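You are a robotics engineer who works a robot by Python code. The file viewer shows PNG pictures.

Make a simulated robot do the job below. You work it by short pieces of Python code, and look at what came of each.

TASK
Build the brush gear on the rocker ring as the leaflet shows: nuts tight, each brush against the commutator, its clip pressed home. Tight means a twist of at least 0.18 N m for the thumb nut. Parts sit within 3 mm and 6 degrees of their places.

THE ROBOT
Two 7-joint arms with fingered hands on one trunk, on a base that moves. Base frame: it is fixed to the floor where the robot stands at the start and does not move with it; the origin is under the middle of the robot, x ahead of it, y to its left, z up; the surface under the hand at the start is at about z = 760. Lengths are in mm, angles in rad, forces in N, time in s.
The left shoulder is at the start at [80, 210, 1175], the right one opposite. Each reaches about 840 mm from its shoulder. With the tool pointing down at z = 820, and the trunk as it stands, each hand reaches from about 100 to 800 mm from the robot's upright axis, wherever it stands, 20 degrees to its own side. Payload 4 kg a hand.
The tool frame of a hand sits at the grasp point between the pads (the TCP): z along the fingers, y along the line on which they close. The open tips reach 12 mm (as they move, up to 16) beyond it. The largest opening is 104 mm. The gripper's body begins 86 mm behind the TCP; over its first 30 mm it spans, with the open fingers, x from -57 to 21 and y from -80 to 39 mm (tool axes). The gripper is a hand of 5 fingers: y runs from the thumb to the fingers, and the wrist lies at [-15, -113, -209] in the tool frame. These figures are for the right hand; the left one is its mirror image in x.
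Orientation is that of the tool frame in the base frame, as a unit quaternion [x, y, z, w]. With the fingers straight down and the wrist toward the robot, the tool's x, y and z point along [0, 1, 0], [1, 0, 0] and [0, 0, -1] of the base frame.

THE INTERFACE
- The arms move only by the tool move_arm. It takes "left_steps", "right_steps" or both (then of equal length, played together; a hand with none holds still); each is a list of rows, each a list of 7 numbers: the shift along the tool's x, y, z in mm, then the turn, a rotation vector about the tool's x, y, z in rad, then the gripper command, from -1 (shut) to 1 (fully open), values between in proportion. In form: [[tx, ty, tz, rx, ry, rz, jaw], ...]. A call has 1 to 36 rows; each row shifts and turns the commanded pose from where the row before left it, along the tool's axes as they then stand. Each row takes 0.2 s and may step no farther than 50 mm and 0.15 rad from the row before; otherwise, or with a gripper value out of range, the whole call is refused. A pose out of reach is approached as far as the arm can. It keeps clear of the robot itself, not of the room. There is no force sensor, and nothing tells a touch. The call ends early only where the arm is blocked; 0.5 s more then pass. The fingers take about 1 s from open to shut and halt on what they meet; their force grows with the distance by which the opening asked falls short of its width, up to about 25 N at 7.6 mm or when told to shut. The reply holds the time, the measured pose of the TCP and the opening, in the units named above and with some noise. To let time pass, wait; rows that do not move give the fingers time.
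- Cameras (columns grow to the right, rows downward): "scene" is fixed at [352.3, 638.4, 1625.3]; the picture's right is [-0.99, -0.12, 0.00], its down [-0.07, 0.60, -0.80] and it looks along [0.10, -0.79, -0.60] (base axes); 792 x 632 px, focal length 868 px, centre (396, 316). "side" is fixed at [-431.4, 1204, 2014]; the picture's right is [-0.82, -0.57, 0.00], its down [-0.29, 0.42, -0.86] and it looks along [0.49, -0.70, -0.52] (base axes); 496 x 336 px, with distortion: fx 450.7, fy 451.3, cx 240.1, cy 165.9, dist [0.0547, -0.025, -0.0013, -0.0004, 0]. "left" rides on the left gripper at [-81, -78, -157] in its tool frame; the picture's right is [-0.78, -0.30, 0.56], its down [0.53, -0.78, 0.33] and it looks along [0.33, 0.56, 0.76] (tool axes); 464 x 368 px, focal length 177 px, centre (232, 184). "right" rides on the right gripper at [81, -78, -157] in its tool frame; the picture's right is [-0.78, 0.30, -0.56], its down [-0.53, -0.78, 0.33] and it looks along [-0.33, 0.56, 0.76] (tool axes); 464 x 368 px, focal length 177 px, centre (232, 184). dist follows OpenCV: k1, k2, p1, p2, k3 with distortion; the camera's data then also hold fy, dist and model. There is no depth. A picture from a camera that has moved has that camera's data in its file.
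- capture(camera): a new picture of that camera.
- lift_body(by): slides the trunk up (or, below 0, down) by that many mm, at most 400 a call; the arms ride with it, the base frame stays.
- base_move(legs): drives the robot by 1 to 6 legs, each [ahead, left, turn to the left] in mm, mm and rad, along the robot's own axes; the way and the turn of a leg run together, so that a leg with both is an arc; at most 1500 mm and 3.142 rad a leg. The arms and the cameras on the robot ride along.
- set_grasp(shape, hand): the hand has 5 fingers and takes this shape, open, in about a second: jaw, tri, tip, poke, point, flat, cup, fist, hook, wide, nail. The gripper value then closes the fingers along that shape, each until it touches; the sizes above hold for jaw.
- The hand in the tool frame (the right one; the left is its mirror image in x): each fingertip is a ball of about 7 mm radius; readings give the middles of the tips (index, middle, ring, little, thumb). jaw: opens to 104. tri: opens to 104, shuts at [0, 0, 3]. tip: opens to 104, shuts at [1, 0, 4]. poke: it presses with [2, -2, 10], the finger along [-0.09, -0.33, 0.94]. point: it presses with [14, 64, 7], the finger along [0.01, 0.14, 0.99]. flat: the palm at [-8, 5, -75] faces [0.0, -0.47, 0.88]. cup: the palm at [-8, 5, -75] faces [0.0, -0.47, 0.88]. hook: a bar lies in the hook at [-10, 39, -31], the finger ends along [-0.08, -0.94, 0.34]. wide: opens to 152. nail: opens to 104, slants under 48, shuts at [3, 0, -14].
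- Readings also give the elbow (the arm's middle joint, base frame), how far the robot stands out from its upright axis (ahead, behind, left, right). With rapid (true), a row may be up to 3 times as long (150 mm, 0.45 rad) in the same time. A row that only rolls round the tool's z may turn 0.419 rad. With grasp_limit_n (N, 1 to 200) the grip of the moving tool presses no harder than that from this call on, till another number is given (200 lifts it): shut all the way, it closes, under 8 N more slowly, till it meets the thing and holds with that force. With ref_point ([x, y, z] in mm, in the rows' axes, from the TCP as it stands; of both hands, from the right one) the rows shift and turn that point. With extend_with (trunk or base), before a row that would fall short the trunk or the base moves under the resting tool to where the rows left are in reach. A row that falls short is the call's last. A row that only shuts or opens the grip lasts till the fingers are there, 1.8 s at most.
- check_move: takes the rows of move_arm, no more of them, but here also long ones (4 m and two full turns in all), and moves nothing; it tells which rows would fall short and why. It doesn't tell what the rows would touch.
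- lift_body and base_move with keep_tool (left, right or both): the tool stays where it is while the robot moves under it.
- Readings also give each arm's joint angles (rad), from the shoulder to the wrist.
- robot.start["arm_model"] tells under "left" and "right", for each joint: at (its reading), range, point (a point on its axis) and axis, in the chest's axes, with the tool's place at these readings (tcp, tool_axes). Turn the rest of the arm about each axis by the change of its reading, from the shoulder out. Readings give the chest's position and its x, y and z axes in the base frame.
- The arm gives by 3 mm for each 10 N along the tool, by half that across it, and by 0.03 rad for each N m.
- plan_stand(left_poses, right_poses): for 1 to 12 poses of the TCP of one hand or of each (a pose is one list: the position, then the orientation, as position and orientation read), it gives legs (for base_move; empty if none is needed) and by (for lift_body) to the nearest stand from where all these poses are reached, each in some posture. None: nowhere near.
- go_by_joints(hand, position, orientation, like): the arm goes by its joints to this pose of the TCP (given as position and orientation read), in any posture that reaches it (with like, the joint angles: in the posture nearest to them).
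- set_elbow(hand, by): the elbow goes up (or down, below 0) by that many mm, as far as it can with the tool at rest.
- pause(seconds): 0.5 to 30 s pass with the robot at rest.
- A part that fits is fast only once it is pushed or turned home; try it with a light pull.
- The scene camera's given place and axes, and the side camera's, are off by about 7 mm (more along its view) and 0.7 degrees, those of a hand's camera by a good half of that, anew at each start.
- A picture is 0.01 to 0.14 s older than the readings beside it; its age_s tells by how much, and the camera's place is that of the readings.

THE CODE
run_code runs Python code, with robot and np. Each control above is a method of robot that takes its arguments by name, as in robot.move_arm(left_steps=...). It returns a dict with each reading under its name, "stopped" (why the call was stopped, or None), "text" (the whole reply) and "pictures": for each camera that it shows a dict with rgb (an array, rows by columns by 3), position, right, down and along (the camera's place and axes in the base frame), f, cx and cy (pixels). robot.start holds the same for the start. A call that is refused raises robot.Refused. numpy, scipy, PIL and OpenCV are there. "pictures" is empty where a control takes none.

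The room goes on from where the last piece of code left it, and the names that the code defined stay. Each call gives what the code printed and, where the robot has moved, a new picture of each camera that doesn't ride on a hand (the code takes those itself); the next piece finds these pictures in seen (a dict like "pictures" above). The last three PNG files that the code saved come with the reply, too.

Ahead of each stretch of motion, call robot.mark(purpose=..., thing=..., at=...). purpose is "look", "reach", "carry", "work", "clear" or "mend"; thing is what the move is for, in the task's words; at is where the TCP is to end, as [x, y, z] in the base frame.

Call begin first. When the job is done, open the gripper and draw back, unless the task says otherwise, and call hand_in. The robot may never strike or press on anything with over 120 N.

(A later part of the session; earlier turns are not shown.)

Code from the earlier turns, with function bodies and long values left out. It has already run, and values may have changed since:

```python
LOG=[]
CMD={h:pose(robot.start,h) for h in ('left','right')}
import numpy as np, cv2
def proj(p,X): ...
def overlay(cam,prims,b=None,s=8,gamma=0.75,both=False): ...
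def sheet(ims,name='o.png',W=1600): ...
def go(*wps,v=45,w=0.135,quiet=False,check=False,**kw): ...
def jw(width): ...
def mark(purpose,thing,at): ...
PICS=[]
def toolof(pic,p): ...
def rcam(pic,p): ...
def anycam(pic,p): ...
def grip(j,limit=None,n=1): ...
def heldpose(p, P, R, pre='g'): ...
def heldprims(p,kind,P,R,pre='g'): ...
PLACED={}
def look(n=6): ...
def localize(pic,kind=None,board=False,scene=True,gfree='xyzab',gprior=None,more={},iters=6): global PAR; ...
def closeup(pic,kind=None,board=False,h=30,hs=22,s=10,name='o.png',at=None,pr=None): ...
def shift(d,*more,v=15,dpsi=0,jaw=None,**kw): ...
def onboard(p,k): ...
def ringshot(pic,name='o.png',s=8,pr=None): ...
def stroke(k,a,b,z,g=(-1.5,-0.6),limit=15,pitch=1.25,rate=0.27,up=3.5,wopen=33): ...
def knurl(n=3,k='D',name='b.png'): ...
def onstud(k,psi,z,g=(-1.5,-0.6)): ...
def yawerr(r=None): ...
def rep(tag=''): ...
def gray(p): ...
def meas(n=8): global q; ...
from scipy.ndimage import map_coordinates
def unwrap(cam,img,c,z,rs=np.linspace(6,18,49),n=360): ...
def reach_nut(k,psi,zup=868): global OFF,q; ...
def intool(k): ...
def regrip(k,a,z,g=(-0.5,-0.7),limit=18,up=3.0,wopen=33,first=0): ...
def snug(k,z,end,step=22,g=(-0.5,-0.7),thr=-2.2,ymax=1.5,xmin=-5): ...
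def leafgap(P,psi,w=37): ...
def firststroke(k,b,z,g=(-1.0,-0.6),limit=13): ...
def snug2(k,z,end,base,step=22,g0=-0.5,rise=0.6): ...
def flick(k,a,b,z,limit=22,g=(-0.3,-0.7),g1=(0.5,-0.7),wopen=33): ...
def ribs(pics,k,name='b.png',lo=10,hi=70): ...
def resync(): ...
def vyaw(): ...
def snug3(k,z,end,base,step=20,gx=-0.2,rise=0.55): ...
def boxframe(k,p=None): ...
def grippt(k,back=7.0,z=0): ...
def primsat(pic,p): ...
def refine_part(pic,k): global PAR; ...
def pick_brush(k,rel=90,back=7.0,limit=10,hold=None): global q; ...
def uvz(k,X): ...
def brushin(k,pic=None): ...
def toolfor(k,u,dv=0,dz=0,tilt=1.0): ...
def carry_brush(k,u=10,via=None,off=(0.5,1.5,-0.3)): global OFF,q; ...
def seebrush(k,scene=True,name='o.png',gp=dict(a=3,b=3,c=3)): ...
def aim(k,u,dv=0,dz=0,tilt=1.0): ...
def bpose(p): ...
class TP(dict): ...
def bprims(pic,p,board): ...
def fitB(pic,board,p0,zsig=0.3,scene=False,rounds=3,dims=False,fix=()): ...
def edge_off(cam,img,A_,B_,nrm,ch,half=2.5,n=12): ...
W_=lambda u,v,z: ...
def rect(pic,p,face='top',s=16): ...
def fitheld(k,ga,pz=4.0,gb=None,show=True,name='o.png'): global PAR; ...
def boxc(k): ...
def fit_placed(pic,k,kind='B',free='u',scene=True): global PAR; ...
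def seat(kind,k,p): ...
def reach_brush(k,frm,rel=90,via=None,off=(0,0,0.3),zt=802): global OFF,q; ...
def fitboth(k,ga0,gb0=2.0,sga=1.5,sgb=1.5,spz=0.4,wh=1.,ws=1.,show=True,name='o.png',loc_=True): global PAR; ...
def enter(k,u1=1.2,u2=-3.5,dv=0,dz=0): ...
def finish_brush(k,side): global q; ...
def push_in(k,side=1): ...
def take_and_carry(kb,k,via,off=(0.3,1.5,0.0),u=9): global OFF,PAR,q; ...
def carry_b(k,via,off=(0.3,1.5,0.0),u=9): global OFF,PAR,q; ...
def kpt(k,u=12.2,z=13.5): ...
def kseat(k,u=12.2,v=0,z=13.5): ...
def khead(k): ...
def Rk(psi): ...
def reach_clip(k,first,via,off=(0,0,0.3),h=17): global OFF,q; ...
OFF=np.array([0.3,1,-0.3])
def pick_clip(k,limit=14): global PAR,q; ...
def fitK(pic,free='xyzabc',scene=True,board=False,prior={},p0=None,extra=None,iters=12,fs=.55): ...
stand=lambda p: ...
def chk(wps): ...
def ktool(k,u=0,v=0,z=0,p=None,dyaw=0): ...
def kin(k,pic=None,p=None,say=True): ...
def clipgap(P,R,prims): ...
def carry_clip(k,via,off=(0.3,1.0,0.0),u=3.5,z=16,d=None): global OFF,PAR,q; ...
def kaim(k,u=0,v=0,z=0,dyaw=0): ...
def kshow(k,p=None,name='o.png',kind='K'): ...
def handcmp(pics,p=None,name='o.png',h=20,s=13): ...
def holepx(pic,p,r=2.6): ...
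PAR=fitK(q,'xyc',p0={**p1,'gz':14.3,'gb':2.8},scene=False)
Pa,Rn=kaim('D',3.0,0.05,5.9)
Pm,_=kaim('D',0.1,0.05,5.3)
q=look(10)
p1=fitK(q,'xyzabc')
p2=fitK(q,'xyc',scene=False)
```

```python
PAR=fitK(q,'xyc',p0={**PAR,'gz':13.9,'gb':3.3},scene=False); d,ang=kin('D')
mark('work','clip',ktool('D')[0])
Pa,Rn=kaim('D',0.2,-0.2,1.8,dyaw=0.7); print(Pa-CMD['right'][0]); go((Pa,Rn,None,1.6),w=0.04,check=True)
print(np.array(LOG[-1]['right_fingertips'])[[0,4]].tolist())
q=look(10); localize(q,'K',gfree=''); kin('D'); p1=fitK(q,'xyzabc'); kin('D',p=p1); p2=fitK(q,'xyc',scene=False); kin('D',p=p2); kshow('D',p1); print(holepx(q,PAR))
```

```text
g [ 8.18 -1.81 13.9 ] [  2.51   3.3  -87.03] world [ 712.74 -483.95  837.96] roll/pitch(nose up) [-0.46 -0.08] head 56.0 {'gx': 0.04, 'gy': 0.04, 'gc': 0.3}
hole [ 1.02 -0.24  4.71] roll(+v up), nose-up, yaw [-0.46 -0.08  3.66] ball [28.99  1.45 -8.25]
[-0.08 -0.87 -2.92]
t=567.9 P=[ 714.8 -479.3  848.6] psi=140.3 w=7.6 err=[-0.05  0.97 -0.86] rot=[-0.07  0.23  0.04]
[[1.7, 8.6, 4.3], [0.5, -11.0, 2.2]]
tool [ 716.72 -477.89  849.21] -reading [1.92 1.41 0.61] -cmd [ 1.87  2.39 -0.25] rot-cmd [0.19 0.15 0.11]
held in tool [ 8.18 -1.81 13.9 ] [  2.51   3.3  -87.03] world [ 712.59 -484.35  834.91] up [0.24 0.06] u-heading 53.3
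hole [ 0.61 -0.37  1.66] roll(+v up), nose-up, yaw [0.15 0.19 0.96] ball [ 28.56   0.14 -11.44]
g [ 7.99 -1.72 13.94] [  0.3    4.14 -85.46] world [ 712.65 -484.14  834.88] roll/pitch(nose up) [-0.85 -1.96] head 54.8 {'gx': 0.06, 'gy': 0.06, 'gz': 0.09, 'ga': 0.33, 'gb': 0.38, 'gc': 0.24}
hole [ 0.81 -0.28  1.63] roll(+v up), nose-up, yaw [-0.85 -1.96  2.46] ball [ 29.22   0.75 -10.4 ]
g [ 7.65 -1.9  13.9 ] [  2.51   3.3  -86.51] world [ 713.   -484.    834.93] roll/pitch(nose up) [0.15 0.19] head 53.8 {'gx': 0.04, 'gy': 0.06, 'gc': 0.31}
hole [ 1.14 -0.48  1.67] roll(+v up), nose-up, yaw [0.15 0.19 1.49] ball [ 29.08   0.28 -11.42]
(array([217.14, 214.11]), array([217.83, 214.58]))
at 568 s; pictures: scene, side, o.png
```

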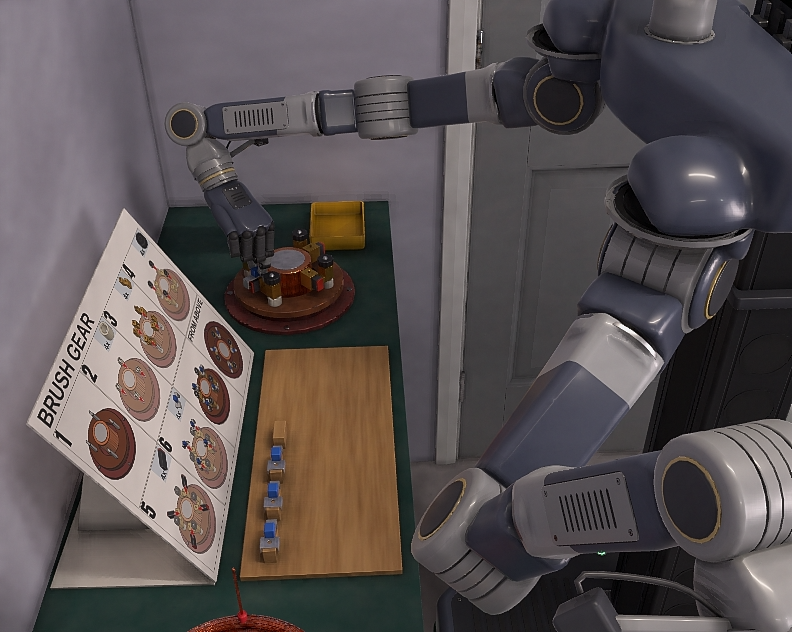

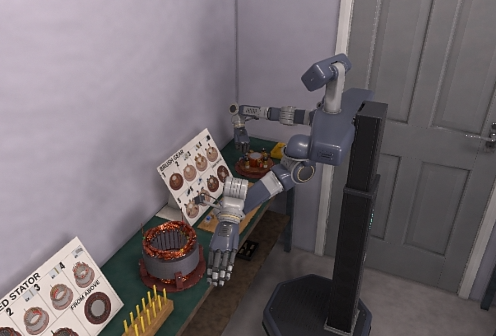

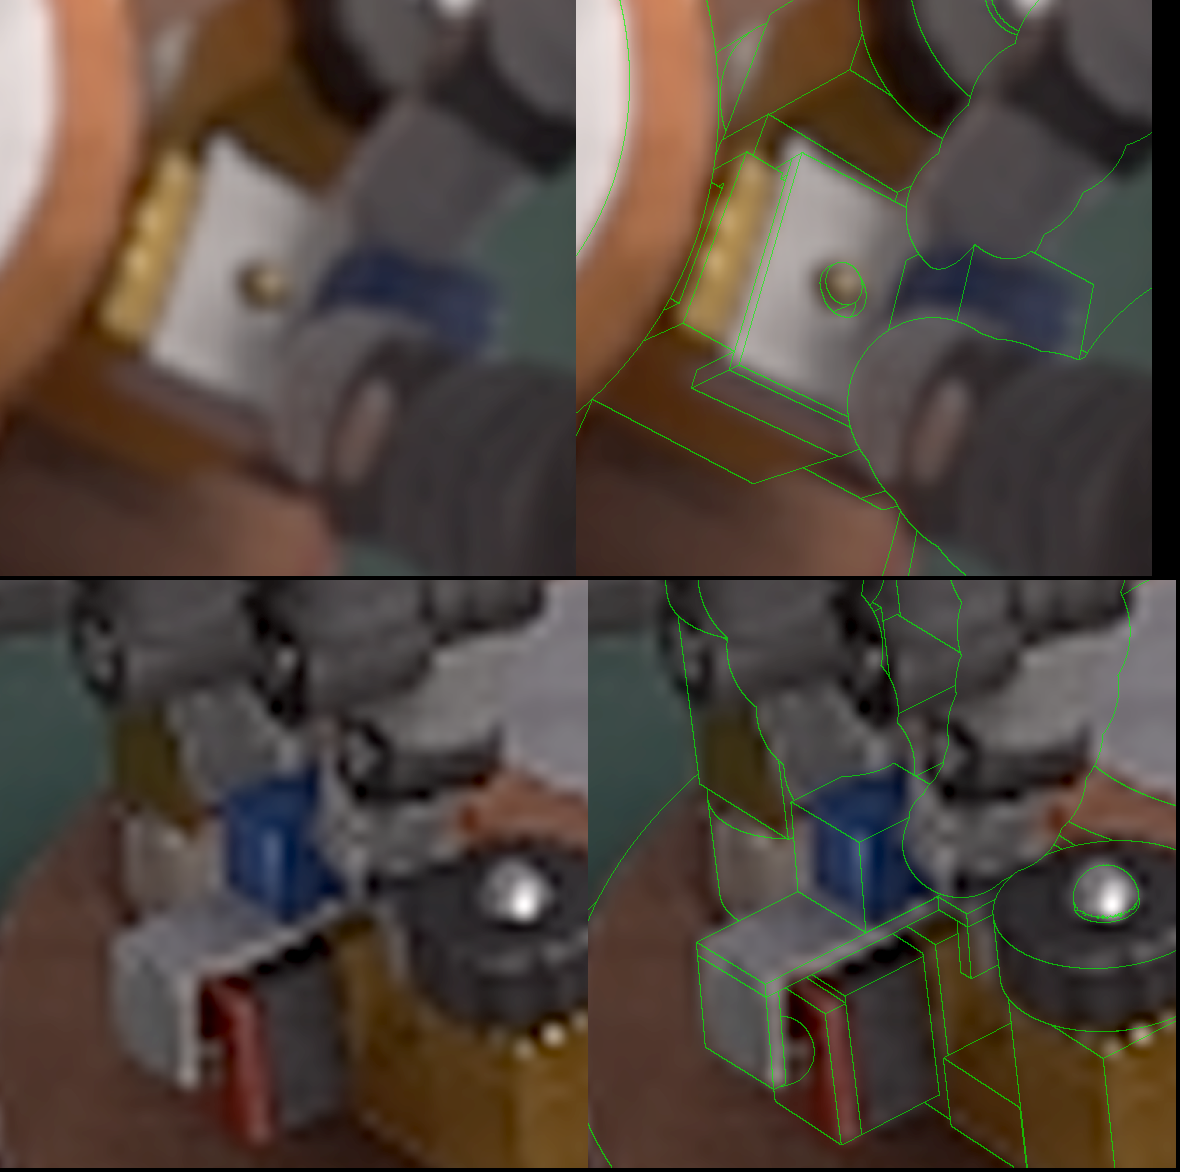

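```python
PAR=p1
shift([-0.3,-0.4,-6.0],v=2)
print(np.array(LOG[-1]['right_fingertips'])[[0,4]].tolist())
q=look(10); localize(q,'K',gfree=''); kin('D'); p1=fitK(q,'xyzabc'); kin('D',p=p1); kshow('D',p1); print(holepx(q,PAR))
```

```text
t=569.0 P=[ 716.1 -480.5  846.5] psi=140.3 w=7.7 err=[1.55 0.17 3.04] rot=[ 0.13 -0.19  0.03]
[[1.7, 8.6, 4.3], [-0.9, -11.6, 1.5]]
tool [ 716.83 -477.52  847.45] -reading [0.73 2.98 0.95] -cmd [2.28 3.15 3.98] rot-cmd [ 0.31 -0.14  0.06]
held in tool [ 7.99 -1.72 13.94] [  0.3    4.14 -85.46] world [ 712.83 -483.75  833.08] up [-2.11 -1.22] u-heading 54.7
hole [ 1.23 -0.18 -0.17] roll(+v up), nose-up, yaw [-1.02 -2.22  2.42] ball [ 29.69   0.79 -12.07]
g [ 8.95 -1.77 13.79] [  0.66   1.5  -86.36] world [ 712.26 -484.53  833.19] roll/pitch(nose up) [ 1.67 -2.04] head 53.8 {'gx': 0.07, 'gy': 0.08, 'gz': 0.11, 'ga': 0.35, 'gb': 0.33, 'gc': 0.25}
hole [ 0.26 -0.21 -0.06] roll(+v up), nose-up, yaw [ 1.67 -2.04  1.54] ball [ 28.68   0.93 -12.05]
(array([217.53, 214.3 ]), array([217.96, 214.57]))
at 569 s; pictures: scene, side, o.png
```

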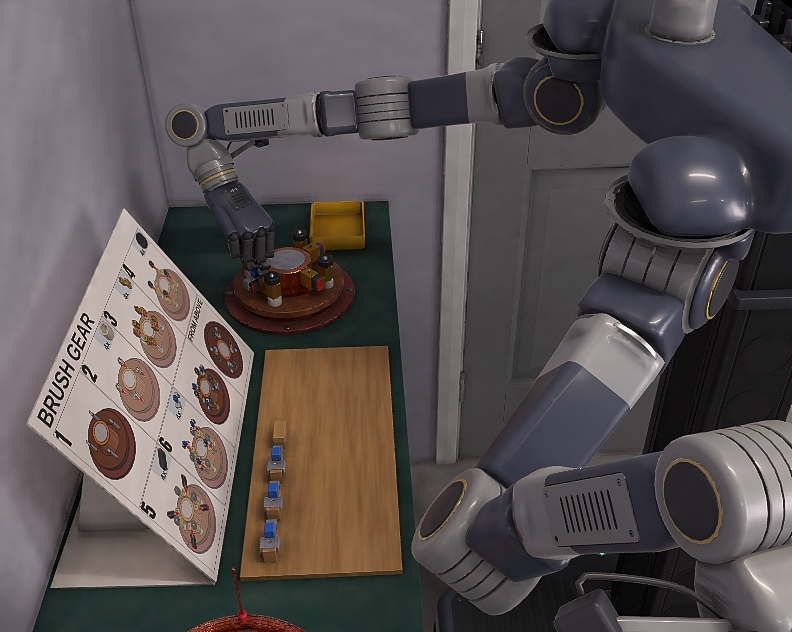

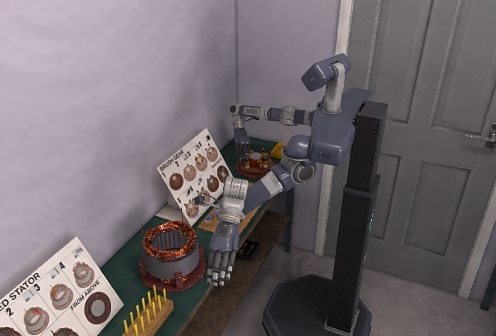

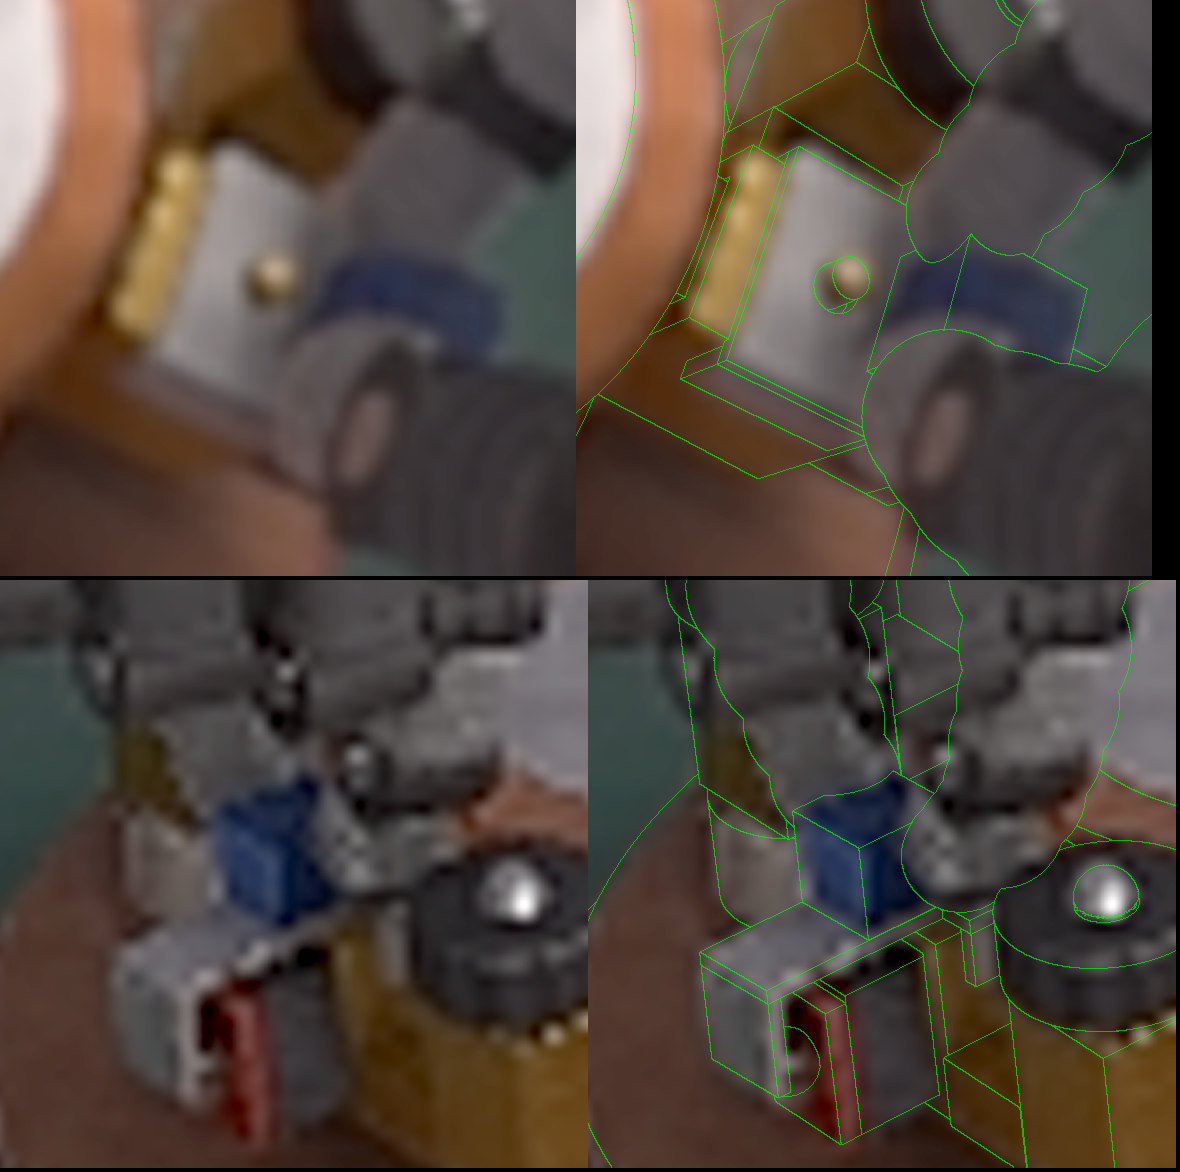

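```python
PAR=p1; qs=q
shift([0.3,0.4,6.6],v=2.5)
print(np.array(LOG[-1]['right_fingertips'])[[0,4]].tolist())
q=look(10); localize(q,'K',gfree=''); kin('D'); p1=fitK(q,'xyzabc'); kin('D',p=p1); kshow('D',p1); print(holepx(q,PAR))
```

```text
t=570.0 P=[ 716.  -479.   848.7] psi=140.3 w=7.6 err=[ 1.15  1.27 -1.36] rot=[ 0.13 -0.19  0.03]
[[1.7, 8.6, 4.3], [0.7, -11.1, 3.5]]
tool [ 716.91 -477.48  848.82] -reading [0.91 1.52 0.12] -cmd [ 2.06  2.8  -1.24] rot-cmd [ 0.28 -0.11  0.08]
held in tool [ 8.95 -1.77 13.79] [  0.66   1.5  -86.36] world [ 712.33 -484.5   834.57] up [ 0.17 -2.6 ] u-heading 53.9
hole [ 0.33 -0.25  1.32] roll(+v up), nose-up, yaw [ 1.67 -2.    1.56] ball [ 28.75   0.91 -10.69]
g [ 9.58 -1.95 14.78] [  2.18   2.71 -87.73] world [ 712.05 -485.02  833.55] roll/pitch(nose up) [ 0.57 -0.39] head 52.5 {'gx': 0.08, 'gy': 0.07, 'gz': 0.1, 'ga': 0.42, 'gb': 0.36, 'gc': 0.26}
hole [-0.26 -0.34  0.29] roll(+v up), nose-up, yaw [ 0.57 -0.39  0.23] ball [ 27.83  -0.1  -12.52]
(array([216.8 , 214.18]), array([217.32, 214.21]))
at 570 s; pictures: scene, side, o.png
```

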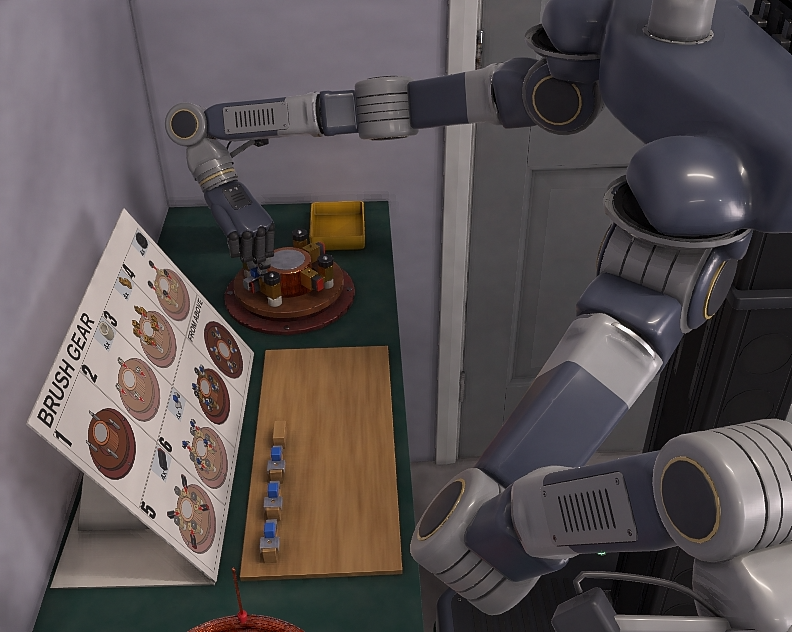

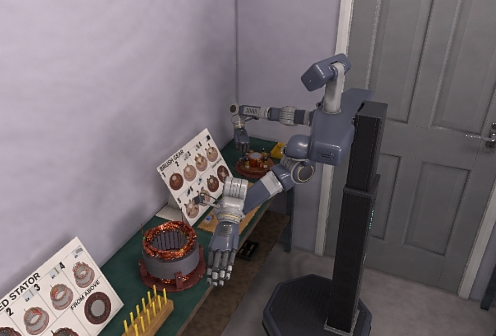

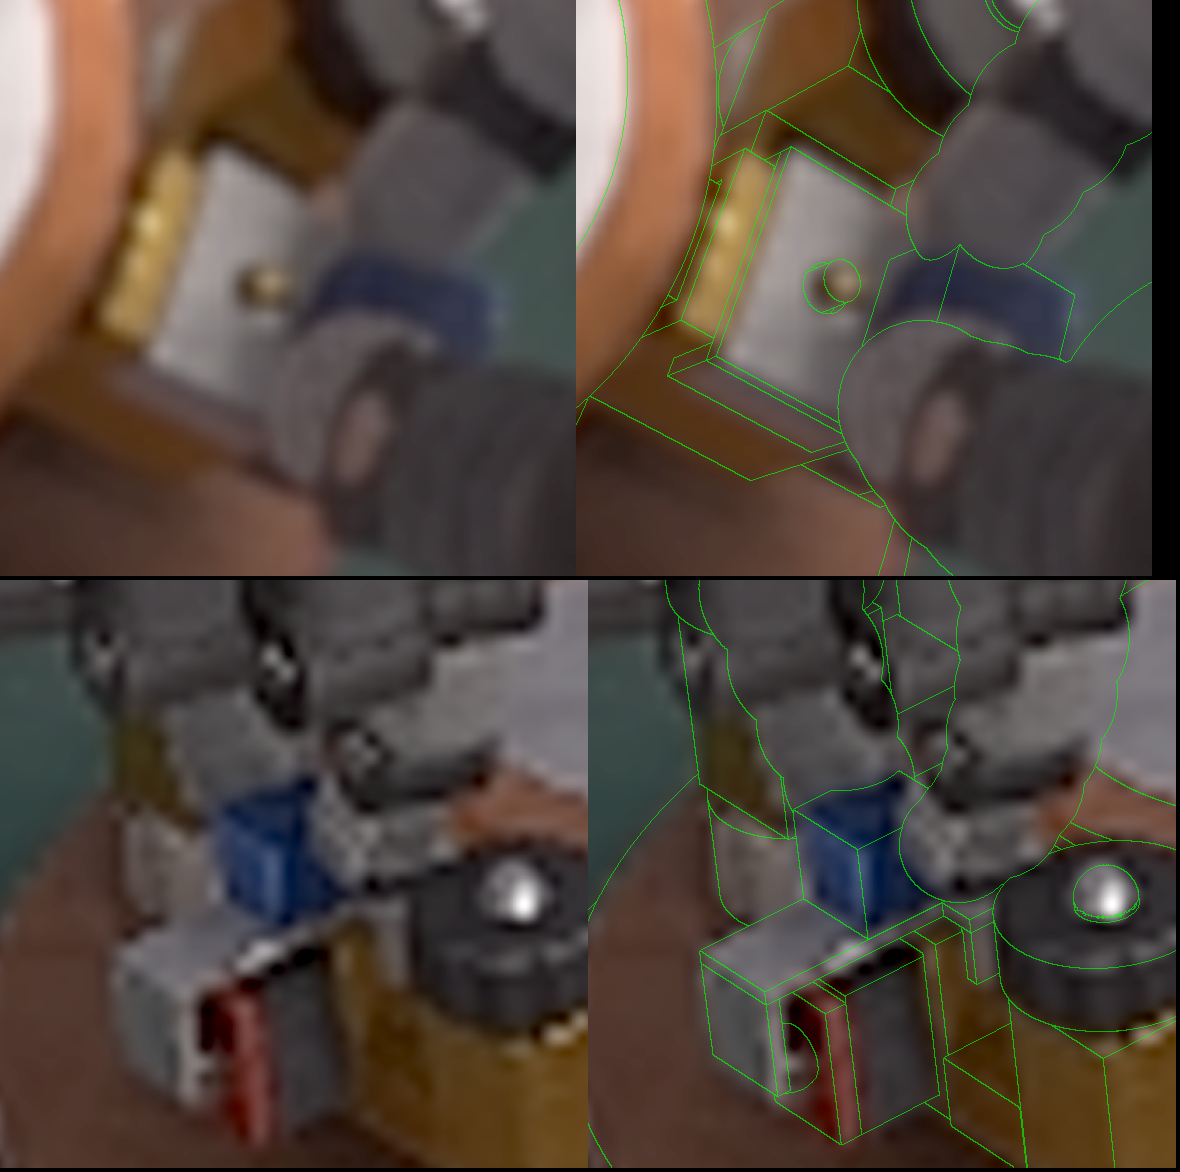

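```python
def sceneshift(pa,pb,X,h=5):
    cam=anycam(pa['scene'],PAR); c=proj(cam,X).astype(int); g=lambda p:np.asarray(p['scene']['rgb'],np.float32)
    A_=g(pa);B_=g(pb); ys,xs=np.mgrid[c[1]-h:c[1]+h+1,c[0]-h:c[0]+h+1]
    f=lambda d:np.concatenate([(map_coordinates(B_[...,i],[ys+d[1],xs+d[0]],order=3)*d[2]-A_[ys,xs,i]).ravel() for i in range(3)])
    from scipy.optimize import least_squares
    s=least_squares(f,[0,0,1],loss='soft_l1',f_scale=6).x; return s[:2],proj(cam,X+[0,0,1])-proj(cam,X)
q1=q
shift([0,0,1.8],v=1.8)
print(np.array(LOG[-1]['right_fingertips'])[[0,4]].tolist())
q=look(10); localize(q,'K',gfree='')
for pb in (PICS[-4],q1,q): print(pb['name'],sceneshift(qs,pb,kseat('D',32,0,-3)),sceneshift(qs,pb,kseat('D',19,0,8),4))
p1=fitK(q,'xyzabc',p0=p1); kin('D',p=p1); kshow('D',p1)
```

```text
t=570.4 P=[ 716.  -479.1  849.2] psi=140.4 w=7.3 err=[ 1.15  1.17 -2.66] rot=[ 0.12 -0.19  0.13]
[[1.7, 8.6, 4.3], [0.7, -11.1, 3.5]]
tool [ 716.88 -477.45  849.38] -reading [0.88 1.65 0.18] -cmd [ 2.03  2.83 -2.48] rot-cmd [ 0.38 -0.12  0.06]
held in tool [ 8.95 -1.77 13.79] [  0.66   1.5  -86.36] world [ 712.3  -484.44  835.12] up [ 0.16 -2.7 ] u-heading 53.8
q182 (array([-0.1 , -0.71]), array([-0.07, -0.52])) (array([ 0.21, -0.69]), array([-0.06, -0.52]))
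q184 (array([-0.01, -0.03]), array([-0.07, -0.52])) (array([0.02, 0.03]), array([-0.06, -0.52]))
q185 (array([-0.03, -0.02]), array([-0.07, -0.52])) (array([0.02, 0.03]), array([-0.06, -0.52]))
Traceback (most recent call last):
  File "code169", line 5, in <lambda>
    V=[View(lambda p:(rcam(pic,p),W(p)),p,.95,focus=['held'],skip=['F'],mask=PALM)]
                      ~~~~^^^^^^^
  File "code18", line 13, in rcam
    def rcam(pic,p): return camfrom(pic,*toolof(pic,p),p)
                                         ~~~~~~^^^^^^^
  File "code18", line 10, in toolof
    n=pic['name']; P,R=pic['T0']; return P+vec(p,n),Rot.from_rotvec(np.radians(vec(p,n,'abc'))).as_matrix()@R
                                           ~~~^^^^^
  File "code18", line 8, in vec
    def vec(p,pre,ks='xyz'): return np.array([p[pre+k] for k in ks])
                                              ~^^^^^^^
KeyError: 'q185x'
at 570 s; pictures: scene, side
```

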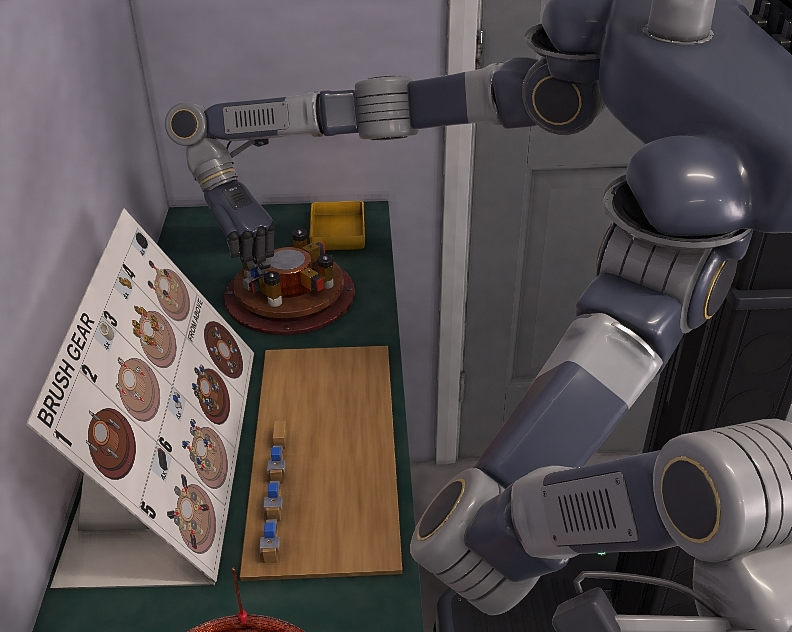

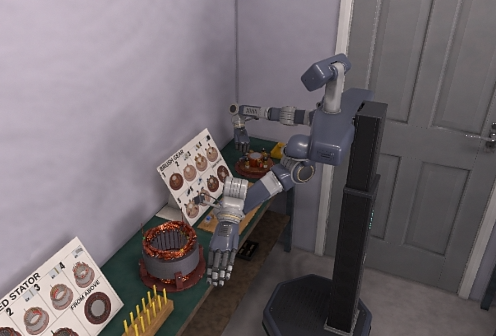

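```python
GU,GZ=11.5,14.2
def leave_clip(k):
    PLACED[('K',k)]=1
    for c_ in 'uvza': PAR['K'+k+'d'+c_]=0.
    P,R=CMD['right']; mark('clear','clip',P+OFF+[0,0,30]); grip(jw(15))
    Pv=P+OFF; t,Rb=seat('K',k,PAR)
    return [(Pv+[0,0,9]-Rb[:,1]*0.5,R,jw(16),9),(Pv+[0,0,30]+Rb[:,0]*2,R,jw(20),21)]
OFF=np.array([1.9,2.4,-0.3])
first=leave_clip('D')
reach_clip('K3',first,(650,-300,885),off=(-0.6,-0.9,0.2))
closeup(q,board=True,at=kpt('K3',10,3),h=36,hs=24); ringshot(q['scene'],'r.png')
```

```text
t=571.7 P=[ 714.9 -480.7  853.1] psi=140.3 w=17.4 err=[ 0.05 -0.43  1.24] rot=[-0.02  0.12  0.04]
leaflet gap 47.8 rows 21
t=577.1 P=[ 607.9 -124.6  822.8] psi=10.0 w=24.0 err=[ 0.83  0.81 -1.23] rot=[-0.   -0.17 -0.04]
[0.044, 0.784, -1.271, 1.531, 0.086, -1.524, 1.23] [463.4, -456.1, 960.9]
tool [ 607.25 -125.87  823.53] -reading [-0.65 -1.27  0.73] -cmd [ 0.18 -0.45 -0.5 ] rot-cmd [ 0.   -0.17  0.01]
at 577 s; pictures: scene, side, o.png, r.png
```

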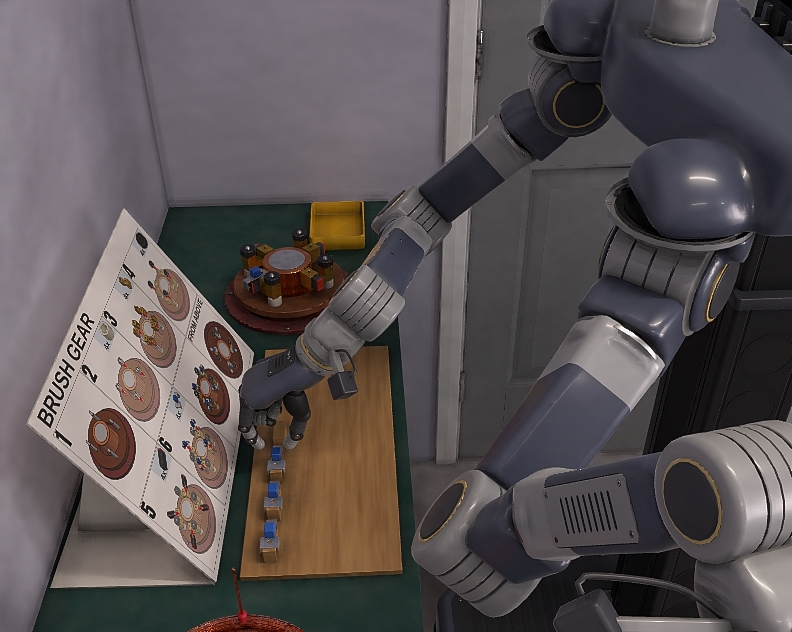

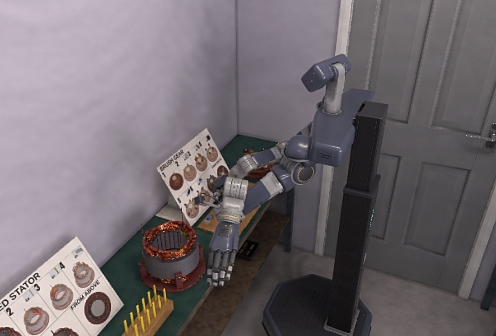

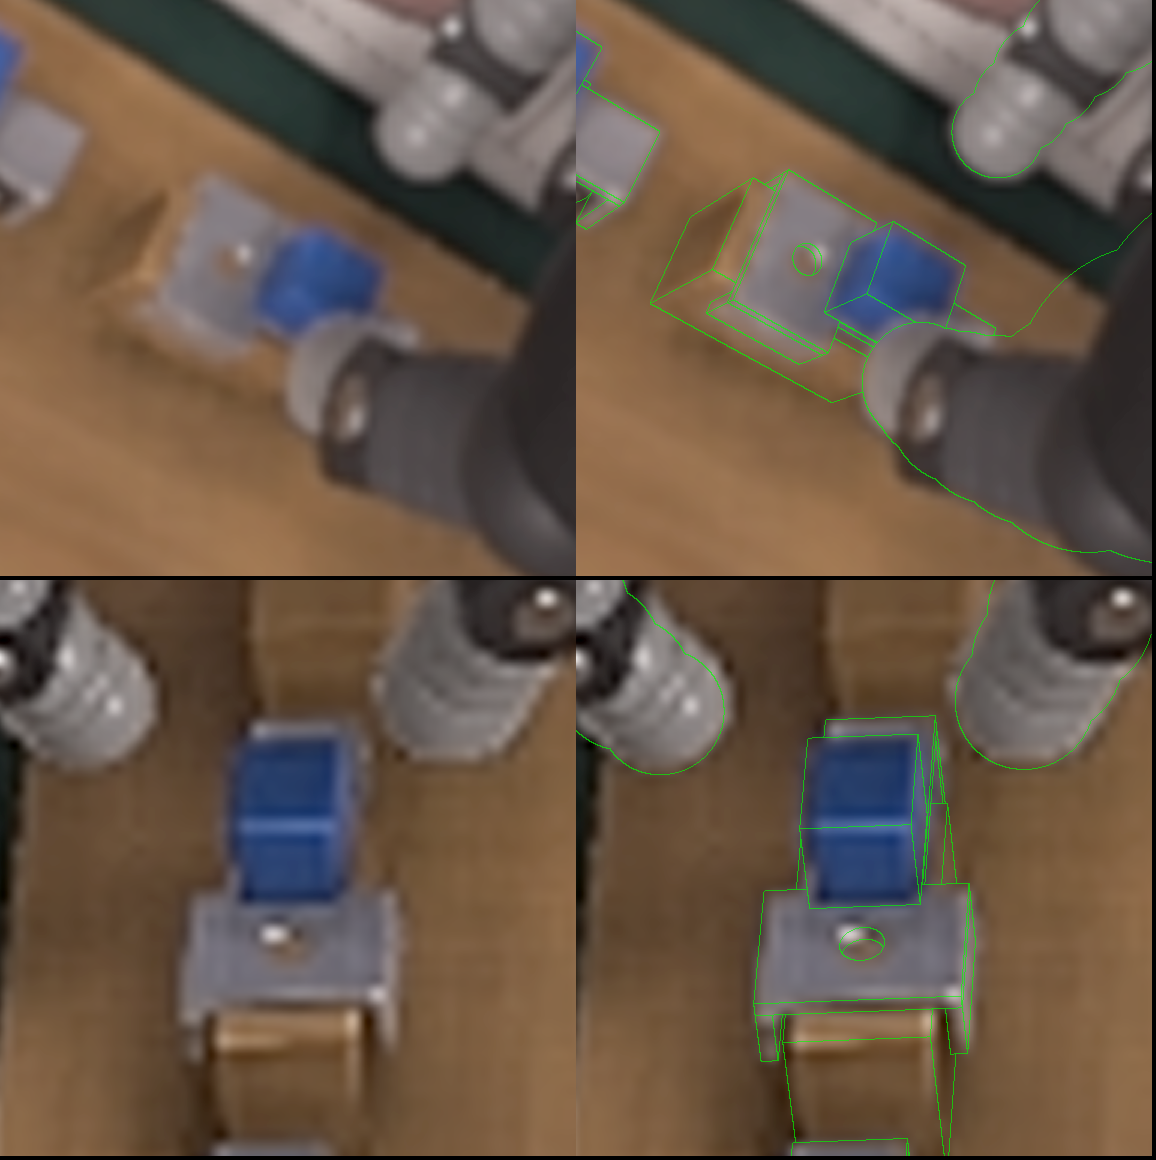

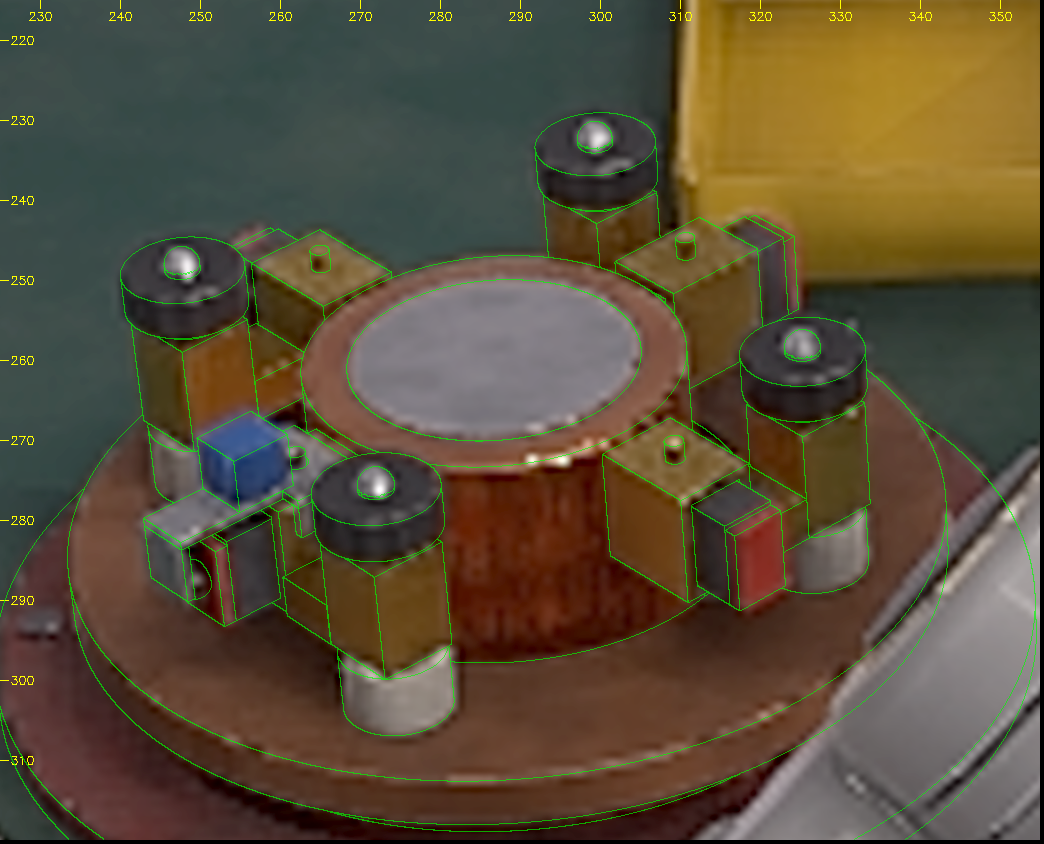

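```python
pick_clip('K3')
P,R=toolof(q,PAR); closeup(q,'K',board=True,at=heldpose(PAR,P,R)[0]+[1,-6,3],h=30,hs=24)
p1=fitK(q,board=True,extra=lambda p:onboard(p,'K3')[-1:])
```

```text
K3 [-0.21, 0.19, -0.65]
t=578.1 P=[ 607.8 -127.   808.9] psi=9.5 w=19.0 err=[ 1.48 -0.96  1.15] rot=[ 0.01 -0.34  0.13]
t=579.4 P=[ 607.7 -127.4  806.8] psi=9.5 w=6.6 err=[ 1.38 -1.36 -0.95] rot=[ 0.01 -0.34  0.13]
[[3.3, 11.8, 4.3], [-9.1, -4.4, -53.2], [-25.5, -7.6, -60.9], [-36.1, -8.3, -65.4], [-0.7, -9.8, 2.6]]
tool [ 606.78 -126.61  807.76] -reading [-0.92  0.79  0.96] -cmd [ 0.46 -0.57  0.02] rot-cmd [-0.05 -0.24  0.14]
expected [12.07 -1.32 14.67] [0.06 3.07 0.  ] -90.13885051674738
tool [ 606.8  -126.56  807.65] -reading [-0.9   0.84  0.85] -cmd [ 0.48 -0.52 -0.1 ] rot-cmd [-0.06 -0.32  0.16]
held in tool [11.11 -1.   14.67] [  0.06   3.07 -87.46] world [ 604.77 -115.66  792.93] up [-0.08  0.01] u-heading -77.9
g [10.39 -0.9  15.47] [  1.54   3.01 -86.72] world [ 605.04 -116.34  792.14] roll/pitch(nose up) [0.21 1.44] head -77.2 {'gx': 0.05, 'gy': 0.05, 'gz': 0.06, 'ga': 0.22, 'gb': 0.26, 'gc': 0.2}
at 579 s; pictures: scene, side, o.png
```

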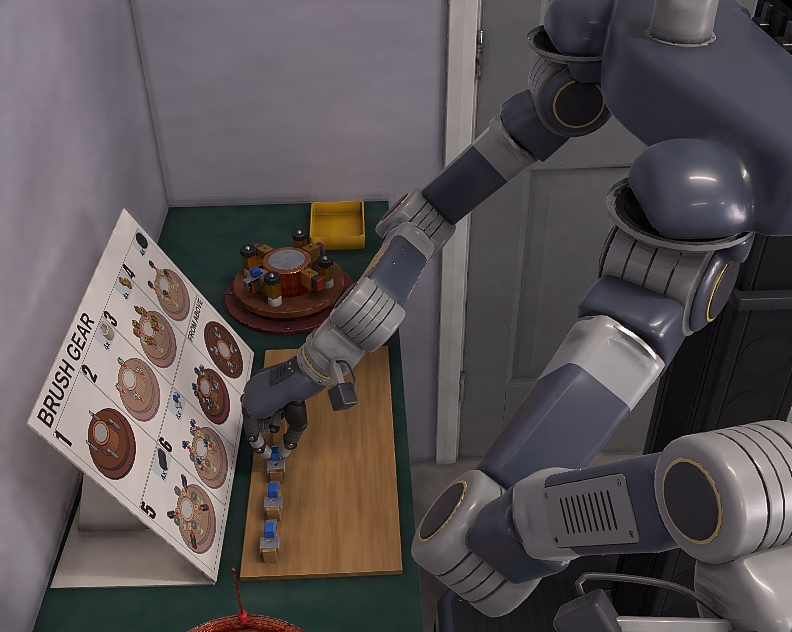

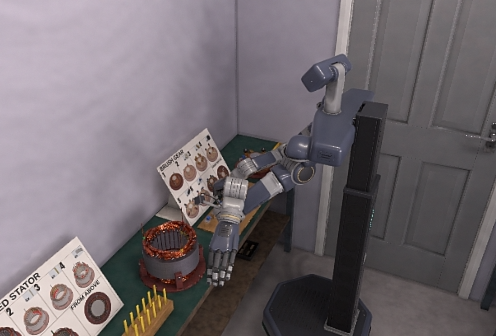

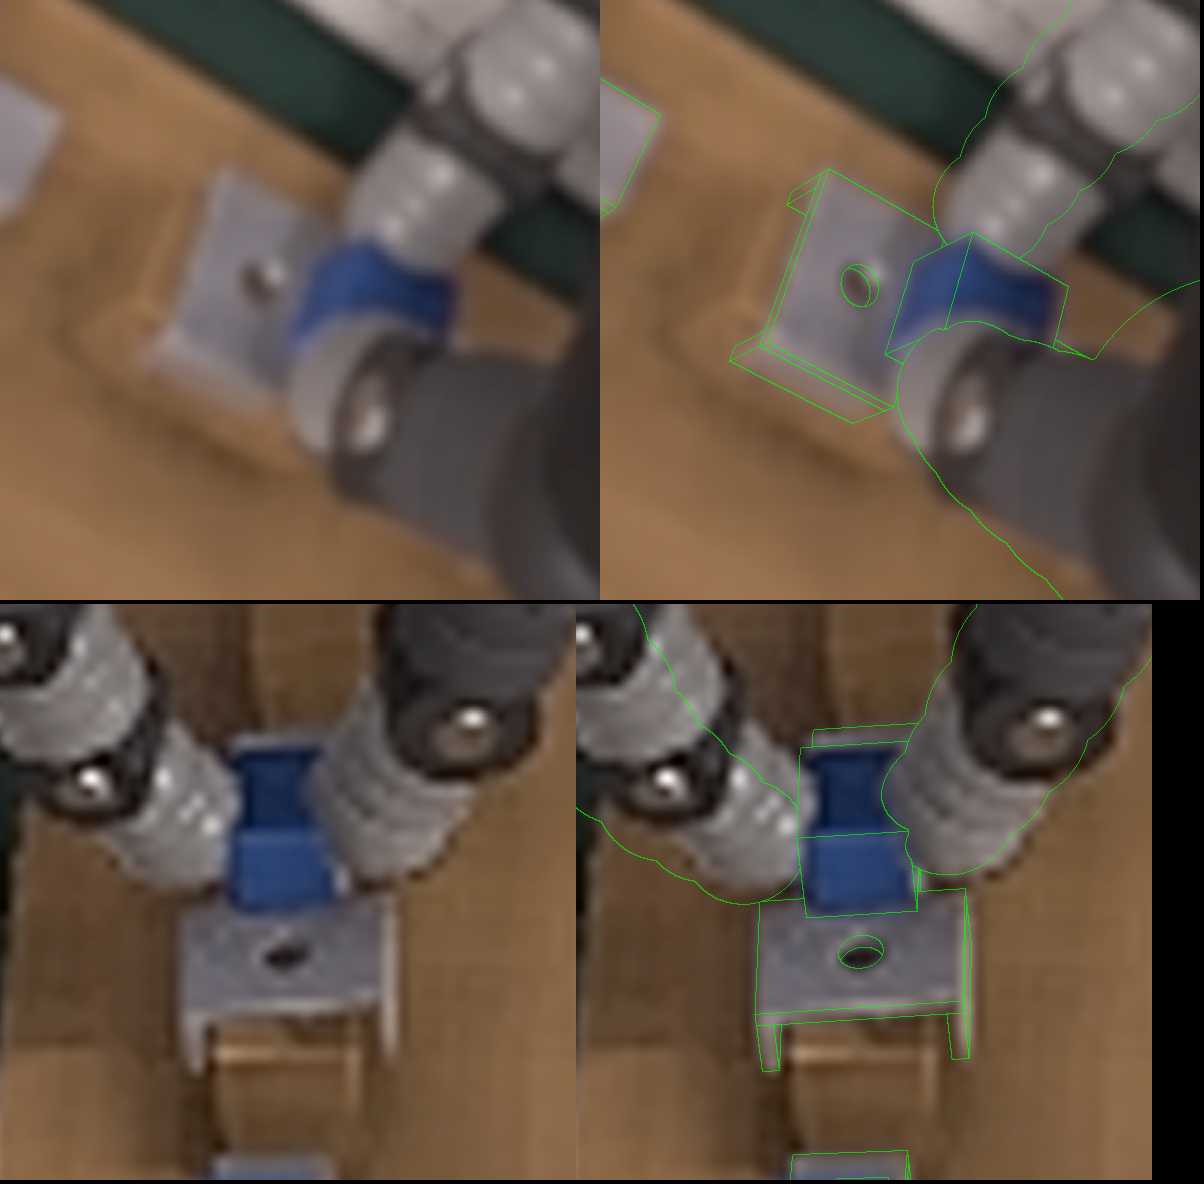

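```python
PAR.update(gx=11.1,gy=-1.0,gz=14.0,ga=2.0,gb=3.0,gc=-88.5)
carry_clip('A',(655,-360,890),off=(0.8,1.2,0.4),u=3.3,z=11.5)
localize(q,'K',gfree=''); kin('A'); p1=fitK(q,'xyzabc',prior=dict(z=.8,a=1.5,b=1)); kin('A',p=p1); p2=fitK(q,'xyc',scene=False); kin('A',p=p2); kshow('A',p1)
```

```text
18 clip gap [20. 31. 61. 63. 64. 66. 67. 69. 60. 28. 13. 15. 24. 17. 19. 16.  7.  3.] leaflet 49.5
t=583.9 P=[ 735.  -569.7  857.3] psi=51.4 w=5.9 err=[-0.8  -1.   -1.44] rot=[ 0.23 -0.06 -0.03]
[[0.7, 9.7, 4.3], [-7.9, -3.5, -58.0], [-25.1, -3.8, -65.8], [-37.5, -5.8, -71.0], [2.4, -10.4, 2.9]] [1.216, 1.019, -1.169, 1.208, 1.454, -1.236, -0.965] 5.9
tool [ 736.46 -569.    857.29] -reading [ 1.46  0.7  -0.01] -cmd [ 0.66 -0.29 -1.45] rot-cmd [ 0.16 -0.1  -0.06]
held in tool [11.1 -1.  14. ] [  2.    3.  -88.5] world [ 728.05 -562.52  842.88] up [-0.1  -0.16] u-heading -37.2
hole [ 4.08 -1.22  9.65] roll(+v up), nose-up, yaw [ 0.19  0.02 -0.06] ball [32.08 -1.2  -3.35]
g [12.74  0.49 14.06] [  4.13   2.54 -93.89] world [ 727.71 -560.33  842.85] roll/pitch(nose up) [0.5  2.19] head -42.5 {'gx': 0.05, 'gy': 0.05, 'gz': 0.08, 'ga': 0.26, 'gb': 0.24, 'gc': 0.22}
hole [2.48 0.32 9.62] roll(+v up), nose-up, yaw [ 0.5   2.19 -5.37] ball [29.86 -2.14 -4.44]
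g [12.64  0.65 14.  ] [  2.     3.   -93.98] world [ 727.88 -560.28  842.92] roll/pitch(nose up) [0.19 0.03] head -42.7 {'gx': 0.03, 'gy': 0.07, 'gc': 0.2}
hole [2.59 0.47 9.69] roll(+v up), nose-up, yaw [ 0.19  0.03 -5.54] ball [30.45 -2.19 -3.33]
at 584 s; pictures: scene, side, o.png
```

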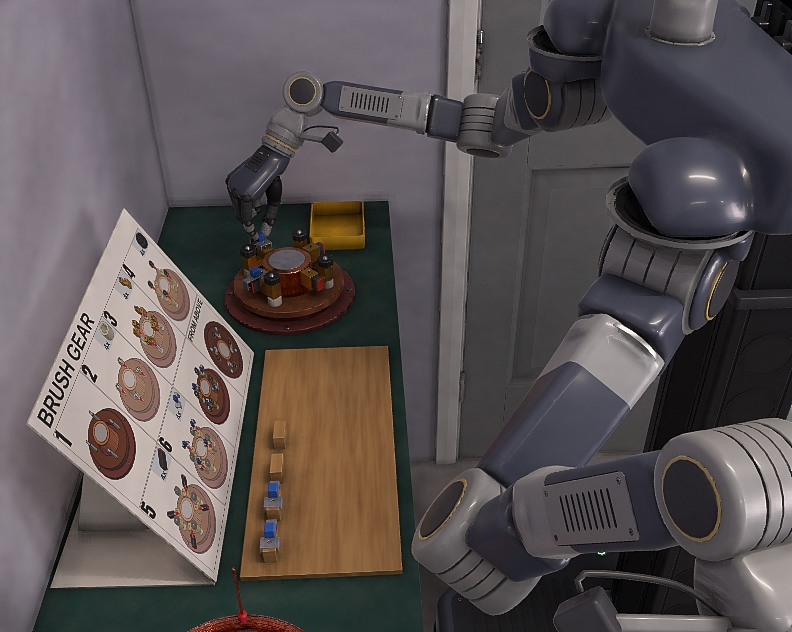

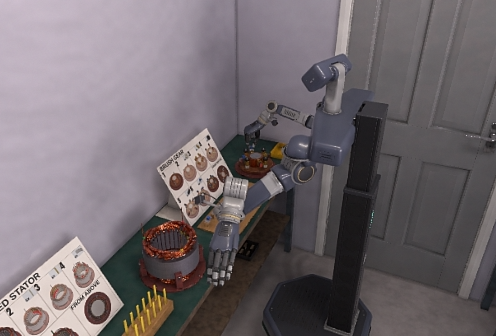

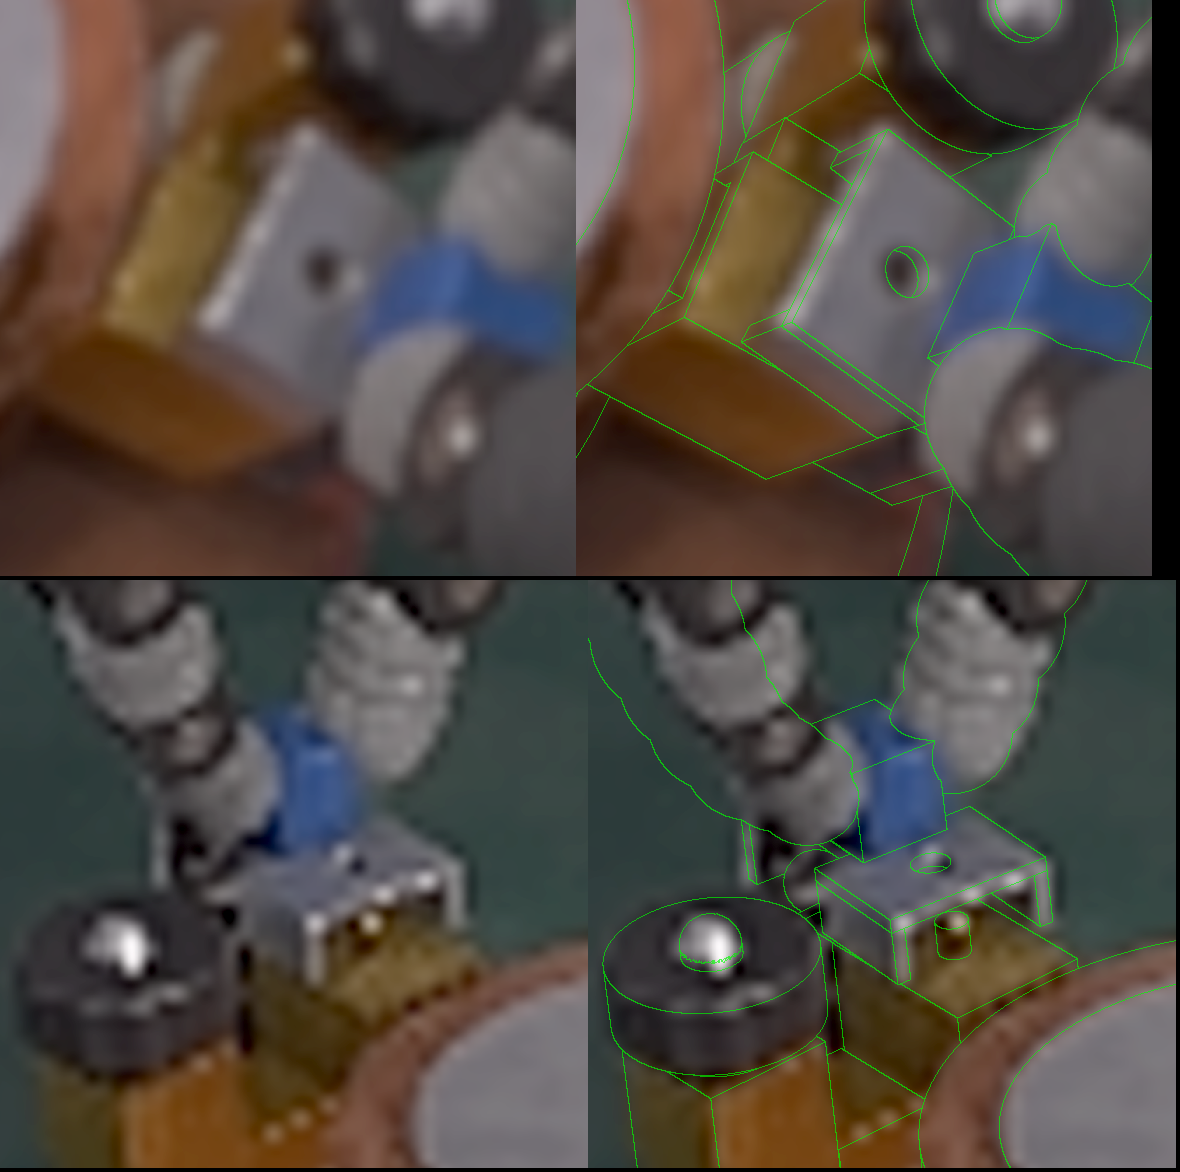

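```python
def klook(k,prior=dict(z=.8,a=1.5,b=1)):
    global q,PAR
    print(np.array(LOG[-1]['right_fingertips'])[[0,4]].tolist())
    q=look(10); localize(q,'K',gfree=''); kin(k); p2=fitK(q,'xyc',scene=False); kin(k,p=p2); PAR=fitK(q,'xyzabc',prior=prior,p0=p2); out=kin(k); kshow(k); return out
PAR=p1
Pa,Rn=kaim('A',2.6,0.0,8.8); Pm,_=kaim('A',2.0,0.0,6.2); go((Pa,Rn,None,3),(Pm,Rn,None,2),w=0.05,check=True)
klook('A')
```

```text
t=584.9 P=[ 734.7 -568.4  854.8] psi=56.8 w=5.8 err=[-0.93 -1.03 -0.99] rot=[ 0.16  0.25 -0.07]
[[0.7, 9.7, 4.3], [0.1, -11.0, 2.7]]
tool [ 736.3  -566.74  855.13] -reading [1.6  1.66 0.33] -cmd [ 0.67  0.63 -0.66] rot-cmd [ 0.16  0.18 -0.13]
held in tool [12.74  0.49 14.06] [  4.13   2.54 -93.89] world [ 727.08 -559.37  840.26] up [0.27 0.01] u-heading -37.2
hole [1.4  0.71 7.03] roll(+v up), nose-up, yaw [-0.17  0.21 -0.08] ball [29.36  0.63 -6.07]
g [12.3   0.18 14.06] [  4.13   2.54 -92.07] world [ 727.28 -559.87  840.28] roll/pitch(nose up) [-0.16  0.21] head -35.4 {'gx': 0.04, 'gy': 0.06, 'gc': 0.33}
hole [1.86 0.43 7.05] roll(+v up), nose-up, yaw [-0.16  0.21  1.74] ball [29.8   1.24 -6.06]
g [12.29  0.2  14.1 ] [  4.87   2.19 -91.5 ] world [ 727.3  -559.86  840.25] roll/pitch(nose up) [0.17 0.96] head -34.8 {'gx': 0.05, 'gy': 0.06, 'gz': 0.08, 'ga': 0.32, 'gb': 0.26, 'gc': 0.26}
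hole [1.88 0.45 7.01] roll(+v up), nose-up, yaw [0.17 0.96 2.34] ball [29.63  1.63 -6.45]
at 585 s; pictures: scene, side, o.png
```

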